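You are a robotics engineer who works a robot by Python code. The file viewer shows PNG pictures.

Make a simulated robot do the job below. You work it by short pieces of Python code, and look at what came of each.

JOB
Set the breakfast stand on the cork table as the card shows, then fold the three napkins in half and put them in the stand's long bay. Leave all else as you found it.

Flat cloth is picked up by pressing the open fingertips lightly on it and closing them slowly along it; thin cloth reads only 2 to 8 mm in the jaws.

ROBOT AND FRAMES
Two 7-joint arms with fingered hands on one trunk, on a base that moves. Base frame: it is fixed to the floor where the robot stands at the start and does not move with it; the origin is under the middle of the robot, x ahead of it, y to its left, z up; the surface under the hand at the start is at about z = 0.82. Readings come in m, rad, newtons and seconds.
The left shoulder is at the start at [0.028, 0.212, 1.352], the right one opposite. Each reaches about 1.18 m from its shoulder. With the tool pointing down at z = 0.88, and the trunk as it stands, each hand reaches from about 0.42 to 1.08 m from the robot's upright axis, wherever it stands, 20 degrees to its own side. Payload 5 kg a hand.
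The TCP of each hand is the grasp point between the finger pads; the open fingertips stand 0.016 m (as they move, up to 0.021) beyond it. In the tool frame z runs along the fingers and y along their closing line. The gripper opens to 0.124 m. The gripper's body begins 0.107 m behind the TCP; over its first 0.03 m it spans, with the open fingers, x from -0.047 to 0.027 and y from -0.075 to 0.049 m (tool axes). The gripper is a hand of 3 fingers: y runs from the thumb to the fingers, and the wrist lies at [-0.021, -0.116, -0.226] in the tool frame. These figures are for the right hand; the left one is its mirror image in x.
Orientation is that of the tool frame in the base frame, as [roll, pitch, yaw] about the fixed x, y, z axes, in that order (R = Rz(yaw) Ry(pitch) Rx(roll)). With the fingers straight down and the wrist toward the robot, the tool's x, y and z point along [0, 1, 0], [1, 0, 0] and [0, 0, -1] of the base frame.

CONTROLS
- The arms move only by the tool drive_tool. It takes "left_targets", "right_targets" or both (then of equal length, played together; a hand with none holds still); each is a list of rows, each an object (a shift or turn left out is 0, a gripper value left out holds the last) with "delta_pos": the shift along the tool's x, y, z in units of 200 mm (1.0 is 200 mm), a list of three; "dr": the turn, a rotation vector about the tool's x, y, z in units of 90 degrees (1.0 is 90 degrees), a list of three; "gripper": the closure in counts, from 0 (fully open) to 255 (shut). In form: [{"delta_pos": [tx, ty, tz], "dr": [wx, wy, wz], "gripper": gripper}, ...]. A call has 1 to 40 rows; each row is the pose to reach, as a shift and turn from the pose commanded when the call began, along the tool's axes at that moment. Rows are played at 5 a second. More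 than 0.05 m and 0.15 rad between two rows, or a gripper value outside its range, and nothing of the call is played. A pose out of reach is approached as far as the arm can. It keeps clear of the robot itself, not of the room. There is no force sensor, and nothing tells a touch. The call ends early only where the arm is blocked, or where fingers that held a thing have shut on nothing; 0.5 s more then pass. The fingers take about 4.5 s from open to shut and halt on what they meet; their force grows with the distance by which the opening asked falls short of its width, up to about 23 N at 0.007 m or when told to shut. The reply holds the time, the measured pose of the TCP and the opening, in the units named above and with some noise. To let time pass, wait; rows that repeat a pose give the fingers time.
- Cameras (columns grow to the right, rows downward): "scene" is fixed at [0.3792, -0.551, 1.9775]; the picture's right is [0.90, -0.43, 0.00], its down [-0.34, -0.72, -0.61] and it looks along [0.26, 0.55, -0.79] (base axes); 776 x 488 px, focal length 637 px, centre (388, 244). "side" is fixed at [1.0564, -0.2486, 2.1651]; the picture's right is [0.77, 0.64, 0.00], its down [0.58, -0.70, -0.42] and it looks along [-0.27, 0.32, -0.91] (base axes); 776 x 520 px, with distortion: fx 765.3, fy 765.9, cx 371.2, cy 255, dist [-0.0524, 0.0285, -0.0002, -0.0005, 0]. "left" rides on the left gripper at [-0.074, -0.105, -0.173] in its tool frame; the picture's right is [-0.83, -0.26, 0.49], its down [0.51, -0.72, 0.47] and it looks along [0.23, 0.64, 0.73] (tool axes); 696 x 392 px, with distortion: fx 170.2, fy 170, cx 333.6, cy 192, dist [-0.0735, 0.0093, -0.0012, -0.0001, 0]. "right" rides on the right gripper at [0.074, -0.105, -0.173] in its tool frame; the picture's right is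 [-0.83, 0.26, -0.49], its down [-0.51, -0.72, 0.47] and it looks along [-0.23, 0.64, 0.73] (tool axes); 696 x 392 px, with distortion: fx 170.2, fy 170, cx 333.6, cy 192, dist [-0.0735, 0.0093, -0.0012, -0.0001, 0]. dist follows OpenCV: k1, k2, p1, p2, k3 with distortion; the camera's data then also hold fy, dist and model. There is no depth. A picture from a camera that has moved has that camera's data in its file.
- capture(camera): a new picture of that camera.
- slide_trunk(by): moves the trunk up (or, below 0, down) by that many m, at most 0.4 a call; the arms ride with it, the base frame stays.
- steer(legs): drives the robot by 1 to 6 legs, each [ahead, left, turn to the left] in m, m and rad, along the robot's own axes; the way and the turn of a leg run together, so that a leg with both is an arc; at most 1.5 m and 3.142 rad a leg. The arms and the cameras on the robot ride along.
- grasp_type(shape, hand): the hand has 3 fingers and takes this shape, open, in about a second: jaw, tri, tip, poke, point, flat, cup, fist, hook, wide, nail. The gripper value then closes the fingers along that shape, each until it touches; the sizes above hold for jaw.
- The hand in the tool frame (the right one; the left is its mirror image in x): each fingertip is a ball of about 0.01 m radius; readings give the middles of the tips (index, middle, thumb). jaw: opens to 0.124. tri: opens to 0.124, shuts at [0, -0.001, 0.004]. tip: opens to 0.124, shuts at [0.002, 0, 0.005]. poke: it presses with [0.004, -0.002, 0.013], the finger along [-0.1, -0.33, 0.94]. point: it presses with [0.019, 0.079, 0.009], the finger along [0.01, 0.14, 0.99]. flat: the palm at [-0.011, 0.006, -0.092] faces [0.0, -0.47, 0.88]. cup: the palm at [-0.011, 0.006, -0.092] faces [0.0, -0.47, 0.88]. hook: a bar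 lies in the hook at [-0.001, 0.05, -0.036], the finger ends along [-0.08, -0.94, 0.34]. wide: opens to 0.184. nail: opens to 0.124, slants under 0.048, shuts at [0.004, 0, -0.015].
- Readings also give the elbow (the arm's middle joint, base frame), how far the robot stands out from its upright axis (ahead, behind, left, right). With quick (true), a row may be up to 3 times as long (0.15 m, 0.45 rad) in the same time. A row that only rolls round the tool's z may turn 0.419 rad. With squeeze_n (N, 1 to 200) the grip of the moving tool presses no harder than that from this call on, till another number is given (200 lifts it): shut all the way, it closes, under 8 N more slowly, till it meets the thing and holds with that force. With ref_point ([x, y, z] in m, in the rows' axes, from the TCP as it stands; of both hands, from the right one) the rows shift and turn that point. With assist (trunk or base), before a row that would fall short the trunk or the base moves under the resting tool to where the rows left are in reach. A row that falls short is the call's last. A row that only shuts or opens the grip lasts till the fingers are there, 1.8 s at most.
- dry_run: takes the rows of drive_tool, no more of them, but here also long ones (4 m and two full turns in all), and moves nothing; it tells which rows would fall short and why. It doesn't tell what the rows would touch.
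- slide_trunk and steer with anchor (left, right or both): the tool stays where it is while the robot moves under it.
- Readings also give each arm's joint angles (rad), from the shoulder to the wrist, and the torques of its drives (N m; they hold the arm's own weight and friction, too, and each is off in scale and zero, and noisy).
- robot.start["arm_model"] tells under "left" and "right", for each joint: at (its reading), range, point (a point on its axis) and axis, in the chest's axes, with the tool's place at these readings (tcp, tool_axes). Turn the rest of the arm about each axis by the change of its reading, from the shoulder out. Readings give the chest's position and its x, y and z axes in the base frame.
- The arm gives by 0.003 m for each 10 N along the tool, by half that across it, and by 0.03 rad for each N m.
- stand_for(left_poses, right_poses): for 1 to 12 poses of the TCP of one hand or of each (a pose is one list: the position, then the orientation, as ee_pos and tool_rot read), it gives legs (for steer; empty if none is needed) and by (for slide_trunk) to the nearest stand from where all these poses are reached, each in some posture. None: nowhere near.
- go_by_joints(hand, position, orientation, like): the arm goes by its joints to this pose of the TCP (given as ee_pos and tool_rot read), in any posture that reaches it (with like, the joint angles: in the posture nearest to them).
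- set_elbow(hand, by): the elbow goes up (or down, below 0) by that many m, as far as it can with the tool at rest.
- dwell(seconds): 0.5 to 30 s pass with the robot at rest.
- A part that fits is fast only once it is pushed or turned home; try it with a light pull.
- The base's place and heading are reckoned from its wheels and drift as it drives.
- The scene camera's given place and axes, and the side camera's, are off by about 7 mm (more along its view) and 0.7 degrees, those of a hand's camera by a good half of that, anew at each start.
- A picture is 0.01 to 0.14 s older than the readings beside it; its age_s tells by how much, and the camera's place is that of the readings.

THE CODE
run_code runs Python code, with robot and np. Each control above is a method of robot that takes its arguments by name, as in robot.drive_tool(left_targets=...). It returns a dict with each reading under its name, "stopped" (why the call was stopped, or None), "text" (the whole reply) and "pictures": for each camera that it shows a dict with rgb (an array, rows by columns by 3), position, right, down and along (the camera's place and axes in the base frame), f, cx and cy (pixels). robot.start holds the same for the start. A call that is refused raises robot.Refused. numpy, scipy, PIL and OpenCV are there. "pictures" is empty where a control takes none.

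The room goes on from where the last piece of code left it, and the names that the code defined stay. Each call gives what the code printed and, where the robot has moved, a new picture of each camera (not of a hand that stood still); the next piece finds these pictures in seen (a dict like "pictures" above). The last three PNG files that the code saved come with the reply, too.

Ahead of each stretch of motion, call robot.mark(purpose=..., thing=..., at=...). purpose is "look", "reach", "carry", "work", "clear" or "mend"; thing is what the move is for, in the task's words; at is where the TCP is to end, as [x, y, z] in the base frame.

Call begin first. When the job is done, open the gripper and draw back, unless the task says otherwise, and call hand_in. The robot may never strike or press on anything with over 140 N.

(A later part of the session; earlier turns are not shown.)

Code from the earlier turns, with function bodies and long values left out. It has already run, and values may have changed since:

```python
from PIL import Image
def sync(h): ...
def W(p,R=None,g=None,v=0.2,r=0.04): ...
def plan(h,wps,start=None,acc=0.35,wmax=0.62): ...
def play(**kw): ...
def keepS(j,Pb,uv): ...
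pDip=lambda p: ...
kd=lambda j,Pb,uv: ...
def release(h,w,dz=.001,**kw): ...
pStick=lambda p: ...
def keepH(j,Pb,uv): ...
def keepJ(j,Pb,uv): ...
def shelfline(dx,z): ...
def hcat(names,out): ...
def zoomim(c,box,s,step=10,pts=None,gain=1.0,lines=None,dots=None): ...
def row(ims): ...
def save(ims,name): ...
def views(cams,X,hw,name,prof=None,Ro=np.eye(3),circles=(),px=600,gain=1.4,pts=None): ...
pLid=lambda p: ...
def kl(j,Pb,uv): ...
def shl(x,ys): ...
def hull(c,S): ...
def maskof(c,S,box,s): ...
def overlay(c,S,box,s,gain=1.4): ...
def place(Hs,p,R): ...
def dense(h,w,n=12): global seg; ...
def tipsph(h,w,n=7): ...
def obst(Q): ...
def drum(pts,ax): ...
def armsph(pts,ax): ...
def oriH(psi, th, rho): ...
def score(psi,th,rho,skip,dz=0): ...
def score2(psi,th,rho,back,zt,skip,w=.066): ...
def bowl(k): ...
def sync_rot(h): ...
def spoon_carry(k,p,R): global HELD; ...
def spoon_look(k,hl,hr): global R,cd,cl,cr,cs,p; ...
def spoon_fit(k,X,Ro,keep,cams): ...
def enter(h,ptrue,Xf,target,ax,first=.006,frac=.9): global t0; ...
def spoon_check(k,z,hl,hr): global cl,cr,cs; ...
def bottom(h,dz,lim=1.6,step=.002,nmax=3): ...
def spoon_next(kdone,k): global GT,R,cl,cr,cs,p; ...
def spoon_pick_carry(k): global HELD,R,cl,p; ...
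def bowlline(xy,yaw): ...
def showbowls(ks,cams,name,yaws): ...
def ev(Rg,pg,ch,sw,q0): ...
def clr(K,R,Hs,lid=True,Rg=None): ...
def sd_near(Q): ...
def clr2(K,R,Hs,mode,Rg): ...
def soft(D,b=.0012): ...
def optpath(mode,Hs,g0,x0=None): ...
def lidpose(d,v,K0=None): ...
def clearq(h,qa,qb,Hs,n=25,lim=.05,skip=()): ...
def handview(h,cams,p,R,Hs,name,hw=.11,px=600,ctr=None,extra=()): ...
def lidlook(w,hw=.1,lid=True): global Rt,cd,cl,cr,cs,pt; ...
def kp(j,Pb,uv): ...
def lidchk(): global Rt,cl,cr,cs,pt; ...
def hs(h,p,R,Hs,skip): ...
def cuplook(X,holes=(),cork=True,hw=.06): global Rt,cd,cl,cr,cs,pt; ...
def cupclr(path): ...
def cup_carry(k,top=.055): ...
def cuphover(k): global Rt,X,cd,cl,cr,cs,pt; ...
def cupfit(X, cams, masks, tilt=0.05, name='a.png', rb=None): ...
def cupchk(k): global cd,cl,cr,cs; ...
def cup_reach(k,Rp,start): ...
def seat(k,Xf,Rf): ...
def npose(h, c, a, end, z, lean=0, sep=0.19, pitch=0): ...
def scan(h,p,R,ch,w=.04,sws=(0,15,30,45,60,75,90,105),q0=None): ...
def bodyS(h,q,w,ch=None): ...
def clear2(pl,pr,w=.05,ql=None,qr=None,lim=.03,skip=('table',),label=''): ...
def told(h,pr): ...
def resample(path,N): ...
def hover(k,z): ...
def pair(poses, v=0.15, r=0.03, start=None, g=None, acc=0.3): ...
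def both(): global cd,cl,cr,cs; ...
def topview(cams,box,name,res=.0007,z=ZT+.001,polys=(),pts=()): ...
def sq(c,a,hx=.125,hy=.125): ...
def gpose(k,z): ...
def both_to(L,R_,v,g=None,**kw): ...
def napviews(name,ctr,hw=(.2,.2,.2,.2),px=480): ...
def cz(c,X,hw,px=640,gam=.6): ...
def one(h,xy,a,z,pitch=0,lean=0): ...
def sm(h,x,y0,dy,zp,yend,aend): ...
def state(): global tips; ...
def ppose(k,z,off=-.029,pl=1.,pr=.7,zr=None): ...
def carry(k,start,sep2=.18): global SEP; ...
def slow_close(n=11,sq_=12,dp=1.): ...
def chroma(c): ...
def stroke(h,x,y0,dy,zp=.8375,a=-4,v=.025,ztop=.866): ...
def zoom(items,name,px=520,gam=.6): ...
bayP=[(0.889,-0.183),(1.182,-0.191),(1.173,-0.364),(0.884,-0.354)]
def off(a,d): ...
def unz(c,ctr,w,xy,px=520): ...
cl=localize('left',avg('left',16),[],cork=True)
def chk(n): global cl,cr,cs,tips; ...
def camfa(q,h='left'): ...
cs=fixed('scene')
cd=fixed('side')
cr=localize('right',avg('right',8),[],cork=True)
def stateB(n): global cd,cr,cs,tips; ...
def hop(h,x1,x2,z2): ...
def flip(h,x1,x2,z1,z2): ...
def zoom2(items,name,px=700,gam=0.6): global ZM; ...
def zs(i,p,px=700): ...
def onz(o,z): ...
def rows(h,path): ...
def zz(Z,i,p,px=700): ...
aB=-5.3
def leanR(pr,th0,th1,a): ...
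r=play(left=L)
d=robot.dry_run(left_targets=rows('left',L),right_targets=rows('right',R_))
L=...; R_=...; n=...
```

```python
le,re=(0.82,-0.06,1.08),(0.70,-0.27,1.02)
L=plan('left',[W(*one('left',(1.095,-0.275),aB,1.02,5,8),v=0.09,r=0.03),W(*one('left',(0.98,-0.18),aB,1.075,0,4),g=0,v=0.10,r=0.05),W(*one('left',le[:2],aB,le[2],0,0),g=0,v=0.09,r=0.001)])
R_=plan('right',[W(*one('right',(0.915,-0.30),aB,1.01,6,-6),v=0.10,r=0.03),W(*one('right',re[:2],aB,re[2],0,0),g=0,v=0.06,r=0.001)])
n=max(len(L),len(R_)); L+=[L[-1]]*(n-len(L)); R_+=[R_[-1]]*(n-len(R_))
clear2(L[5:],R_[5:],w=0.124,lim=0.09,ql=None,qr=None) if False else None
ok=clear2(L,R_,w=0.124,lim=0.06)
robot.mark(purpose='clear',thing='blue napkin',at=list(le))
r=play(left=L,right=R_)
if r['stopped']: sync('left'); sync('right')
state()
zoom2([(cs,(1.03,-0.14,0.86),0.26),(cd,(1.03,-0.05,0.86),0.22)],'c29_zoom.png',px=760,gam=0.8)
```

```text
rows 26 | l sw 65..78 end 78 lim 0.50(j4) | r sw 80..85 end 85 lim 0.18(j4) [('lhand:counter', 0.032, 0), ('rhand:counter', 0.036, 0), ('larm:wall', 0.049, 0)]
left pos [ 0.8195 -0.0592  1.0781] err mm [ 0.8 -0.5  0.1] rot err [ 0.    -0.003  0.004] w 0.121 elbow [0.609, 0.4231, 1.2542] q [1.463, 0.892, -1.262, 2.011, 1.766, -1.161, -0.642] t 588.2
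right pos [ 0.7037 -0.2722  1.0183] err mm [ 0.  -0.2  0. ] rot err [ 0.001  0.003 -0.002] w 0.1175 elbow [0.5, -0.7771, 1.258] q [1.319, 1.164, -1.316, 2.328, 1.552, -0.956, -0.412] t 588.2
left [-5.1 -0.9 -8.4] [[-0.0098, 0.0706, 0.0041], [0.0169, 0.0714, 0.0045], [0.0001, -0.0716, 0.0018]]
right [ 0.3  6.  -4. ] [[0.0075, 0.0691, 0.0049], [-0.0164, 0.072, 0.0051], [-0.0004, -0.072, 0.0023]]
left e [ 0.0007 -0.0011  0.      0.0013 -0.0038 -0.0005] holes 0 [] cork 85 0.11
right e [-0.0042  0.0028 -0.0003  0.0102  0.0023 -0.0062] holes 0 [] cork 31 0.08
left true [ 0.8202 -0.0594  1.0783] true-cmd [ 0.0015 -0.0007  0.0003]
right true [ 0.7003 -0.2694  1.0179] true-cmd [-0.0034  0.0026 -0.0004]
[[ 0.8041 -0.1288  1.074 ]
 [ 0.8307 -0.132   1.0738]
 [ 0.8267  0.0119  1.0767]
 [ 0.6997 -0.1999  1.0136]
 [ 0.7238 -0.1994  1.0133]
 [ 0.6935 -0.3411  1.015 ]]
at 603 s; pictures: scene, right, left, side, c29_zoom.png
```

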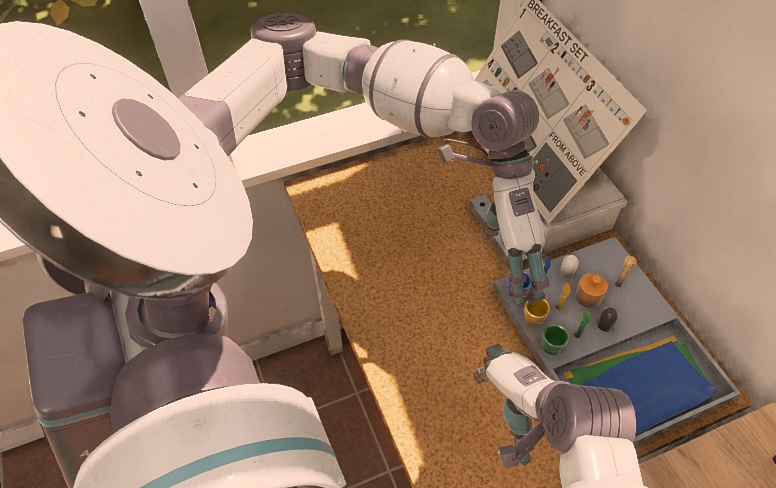

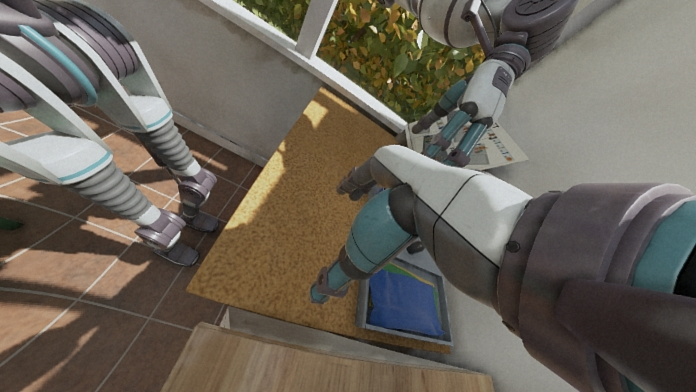

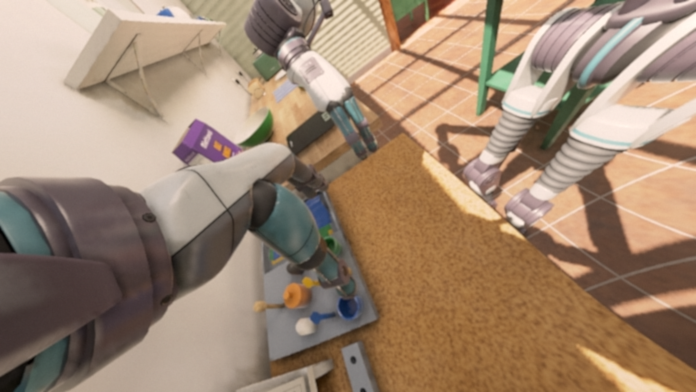

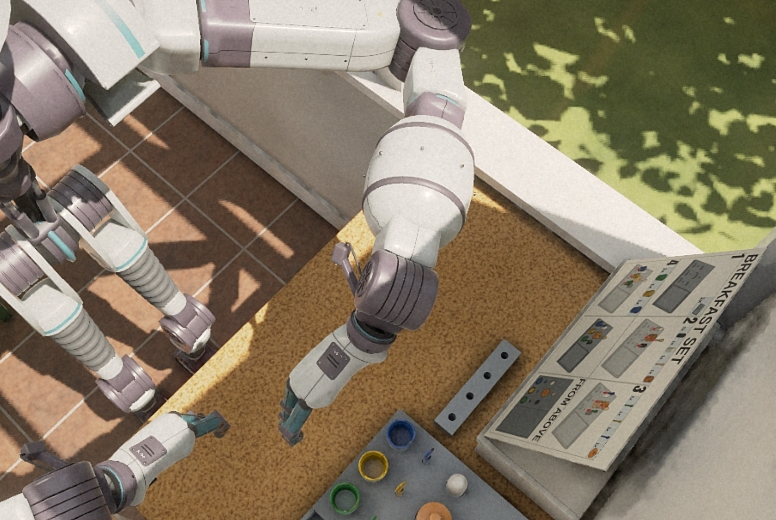

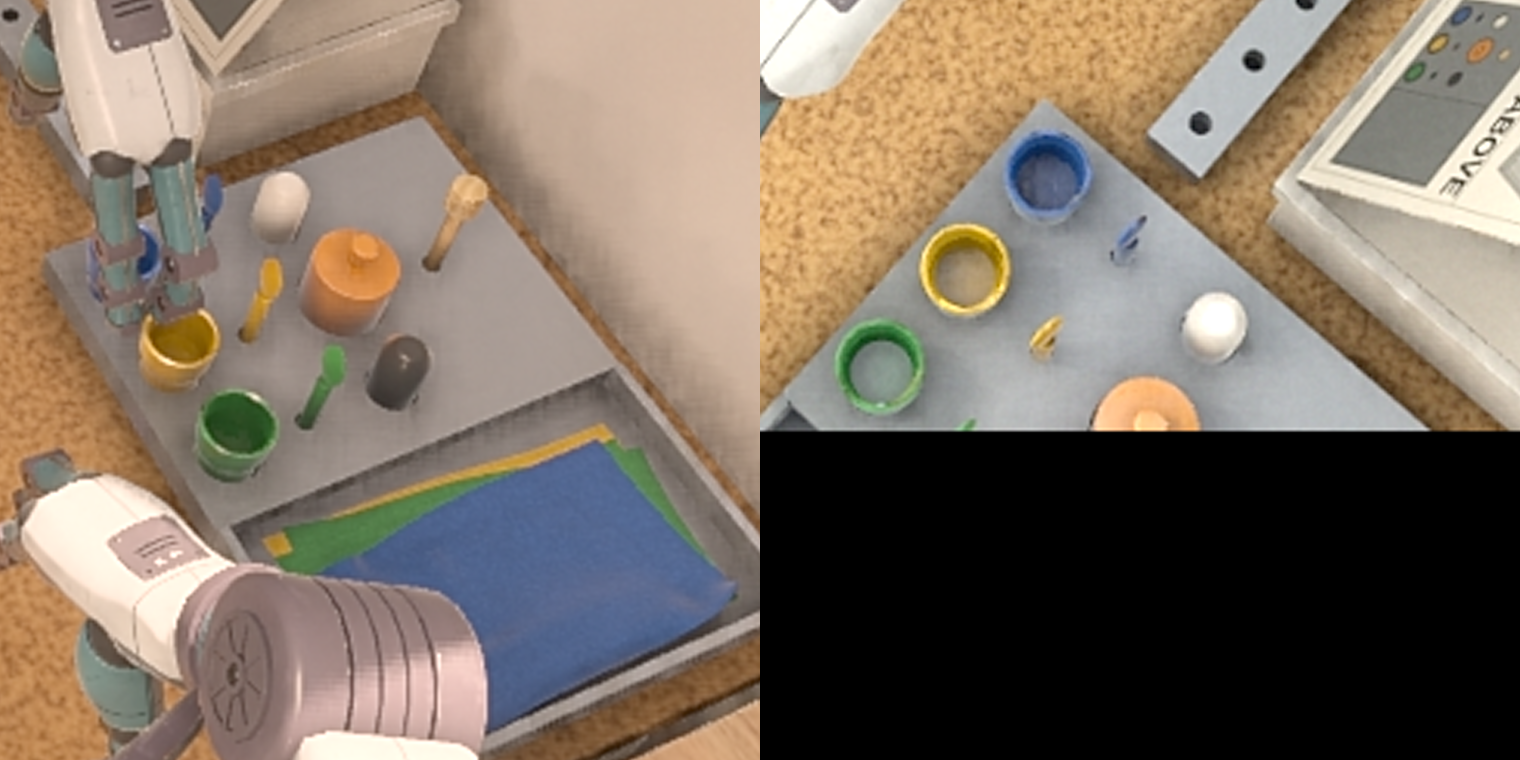

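```python
a=robot.start['pictures']; 
top=np.hstack([a['scene']['rgb'],np.clip(cs['rgb'],0,255).astype(np.uint8)])
bot=np.hstack([a['side']['rgb'],np.clip(cd['rgb'],0,255).astype(np.uint8)])
Image.fromarray(np.vstack([top,bot]).astype(np.uint8)).save('c30_cmp.png')
topview([cr],(0.86,1.21,-0.39,-0.15),'c30_top.png',res=0.0006,z=0.840,polys=[bayP])
```

```text
at 603 s; pictures: c30_cmp.png, c30_top.png
```

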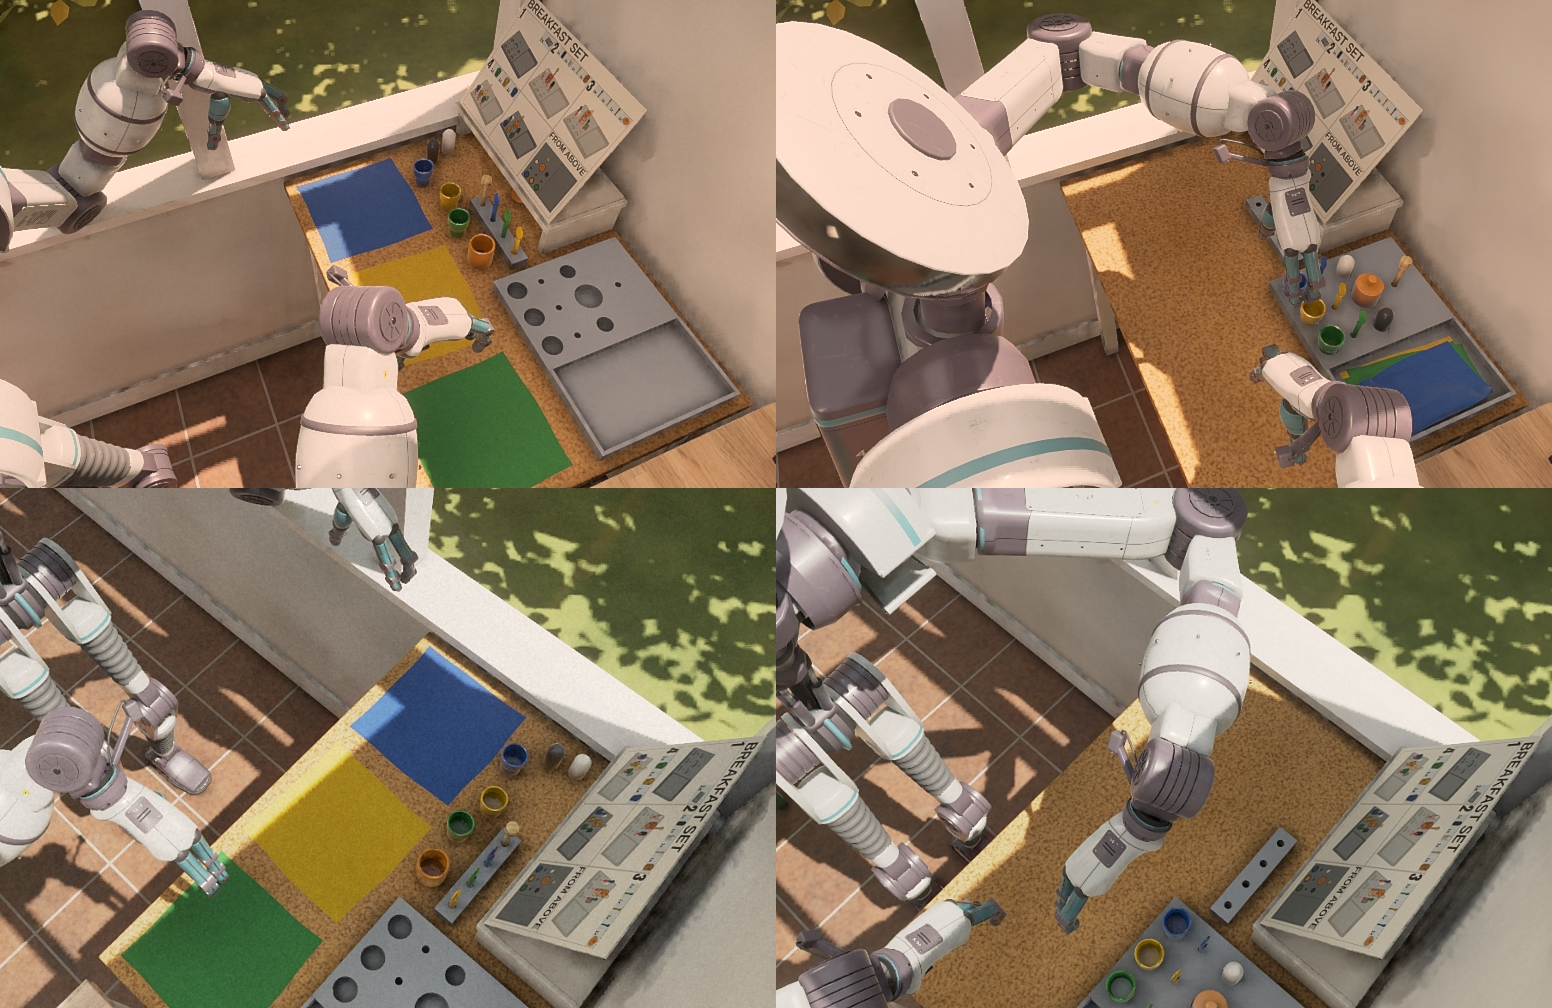

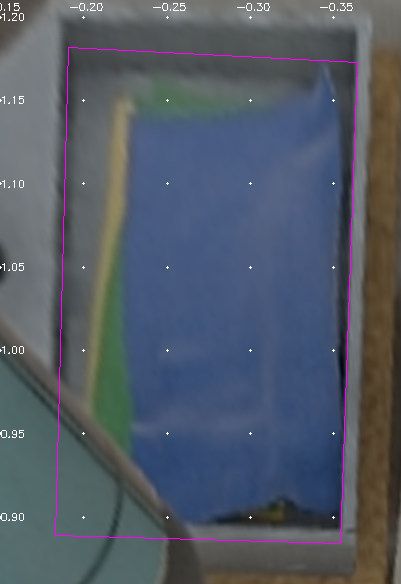

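Request:
hand_in()

```text
Handed in.
```

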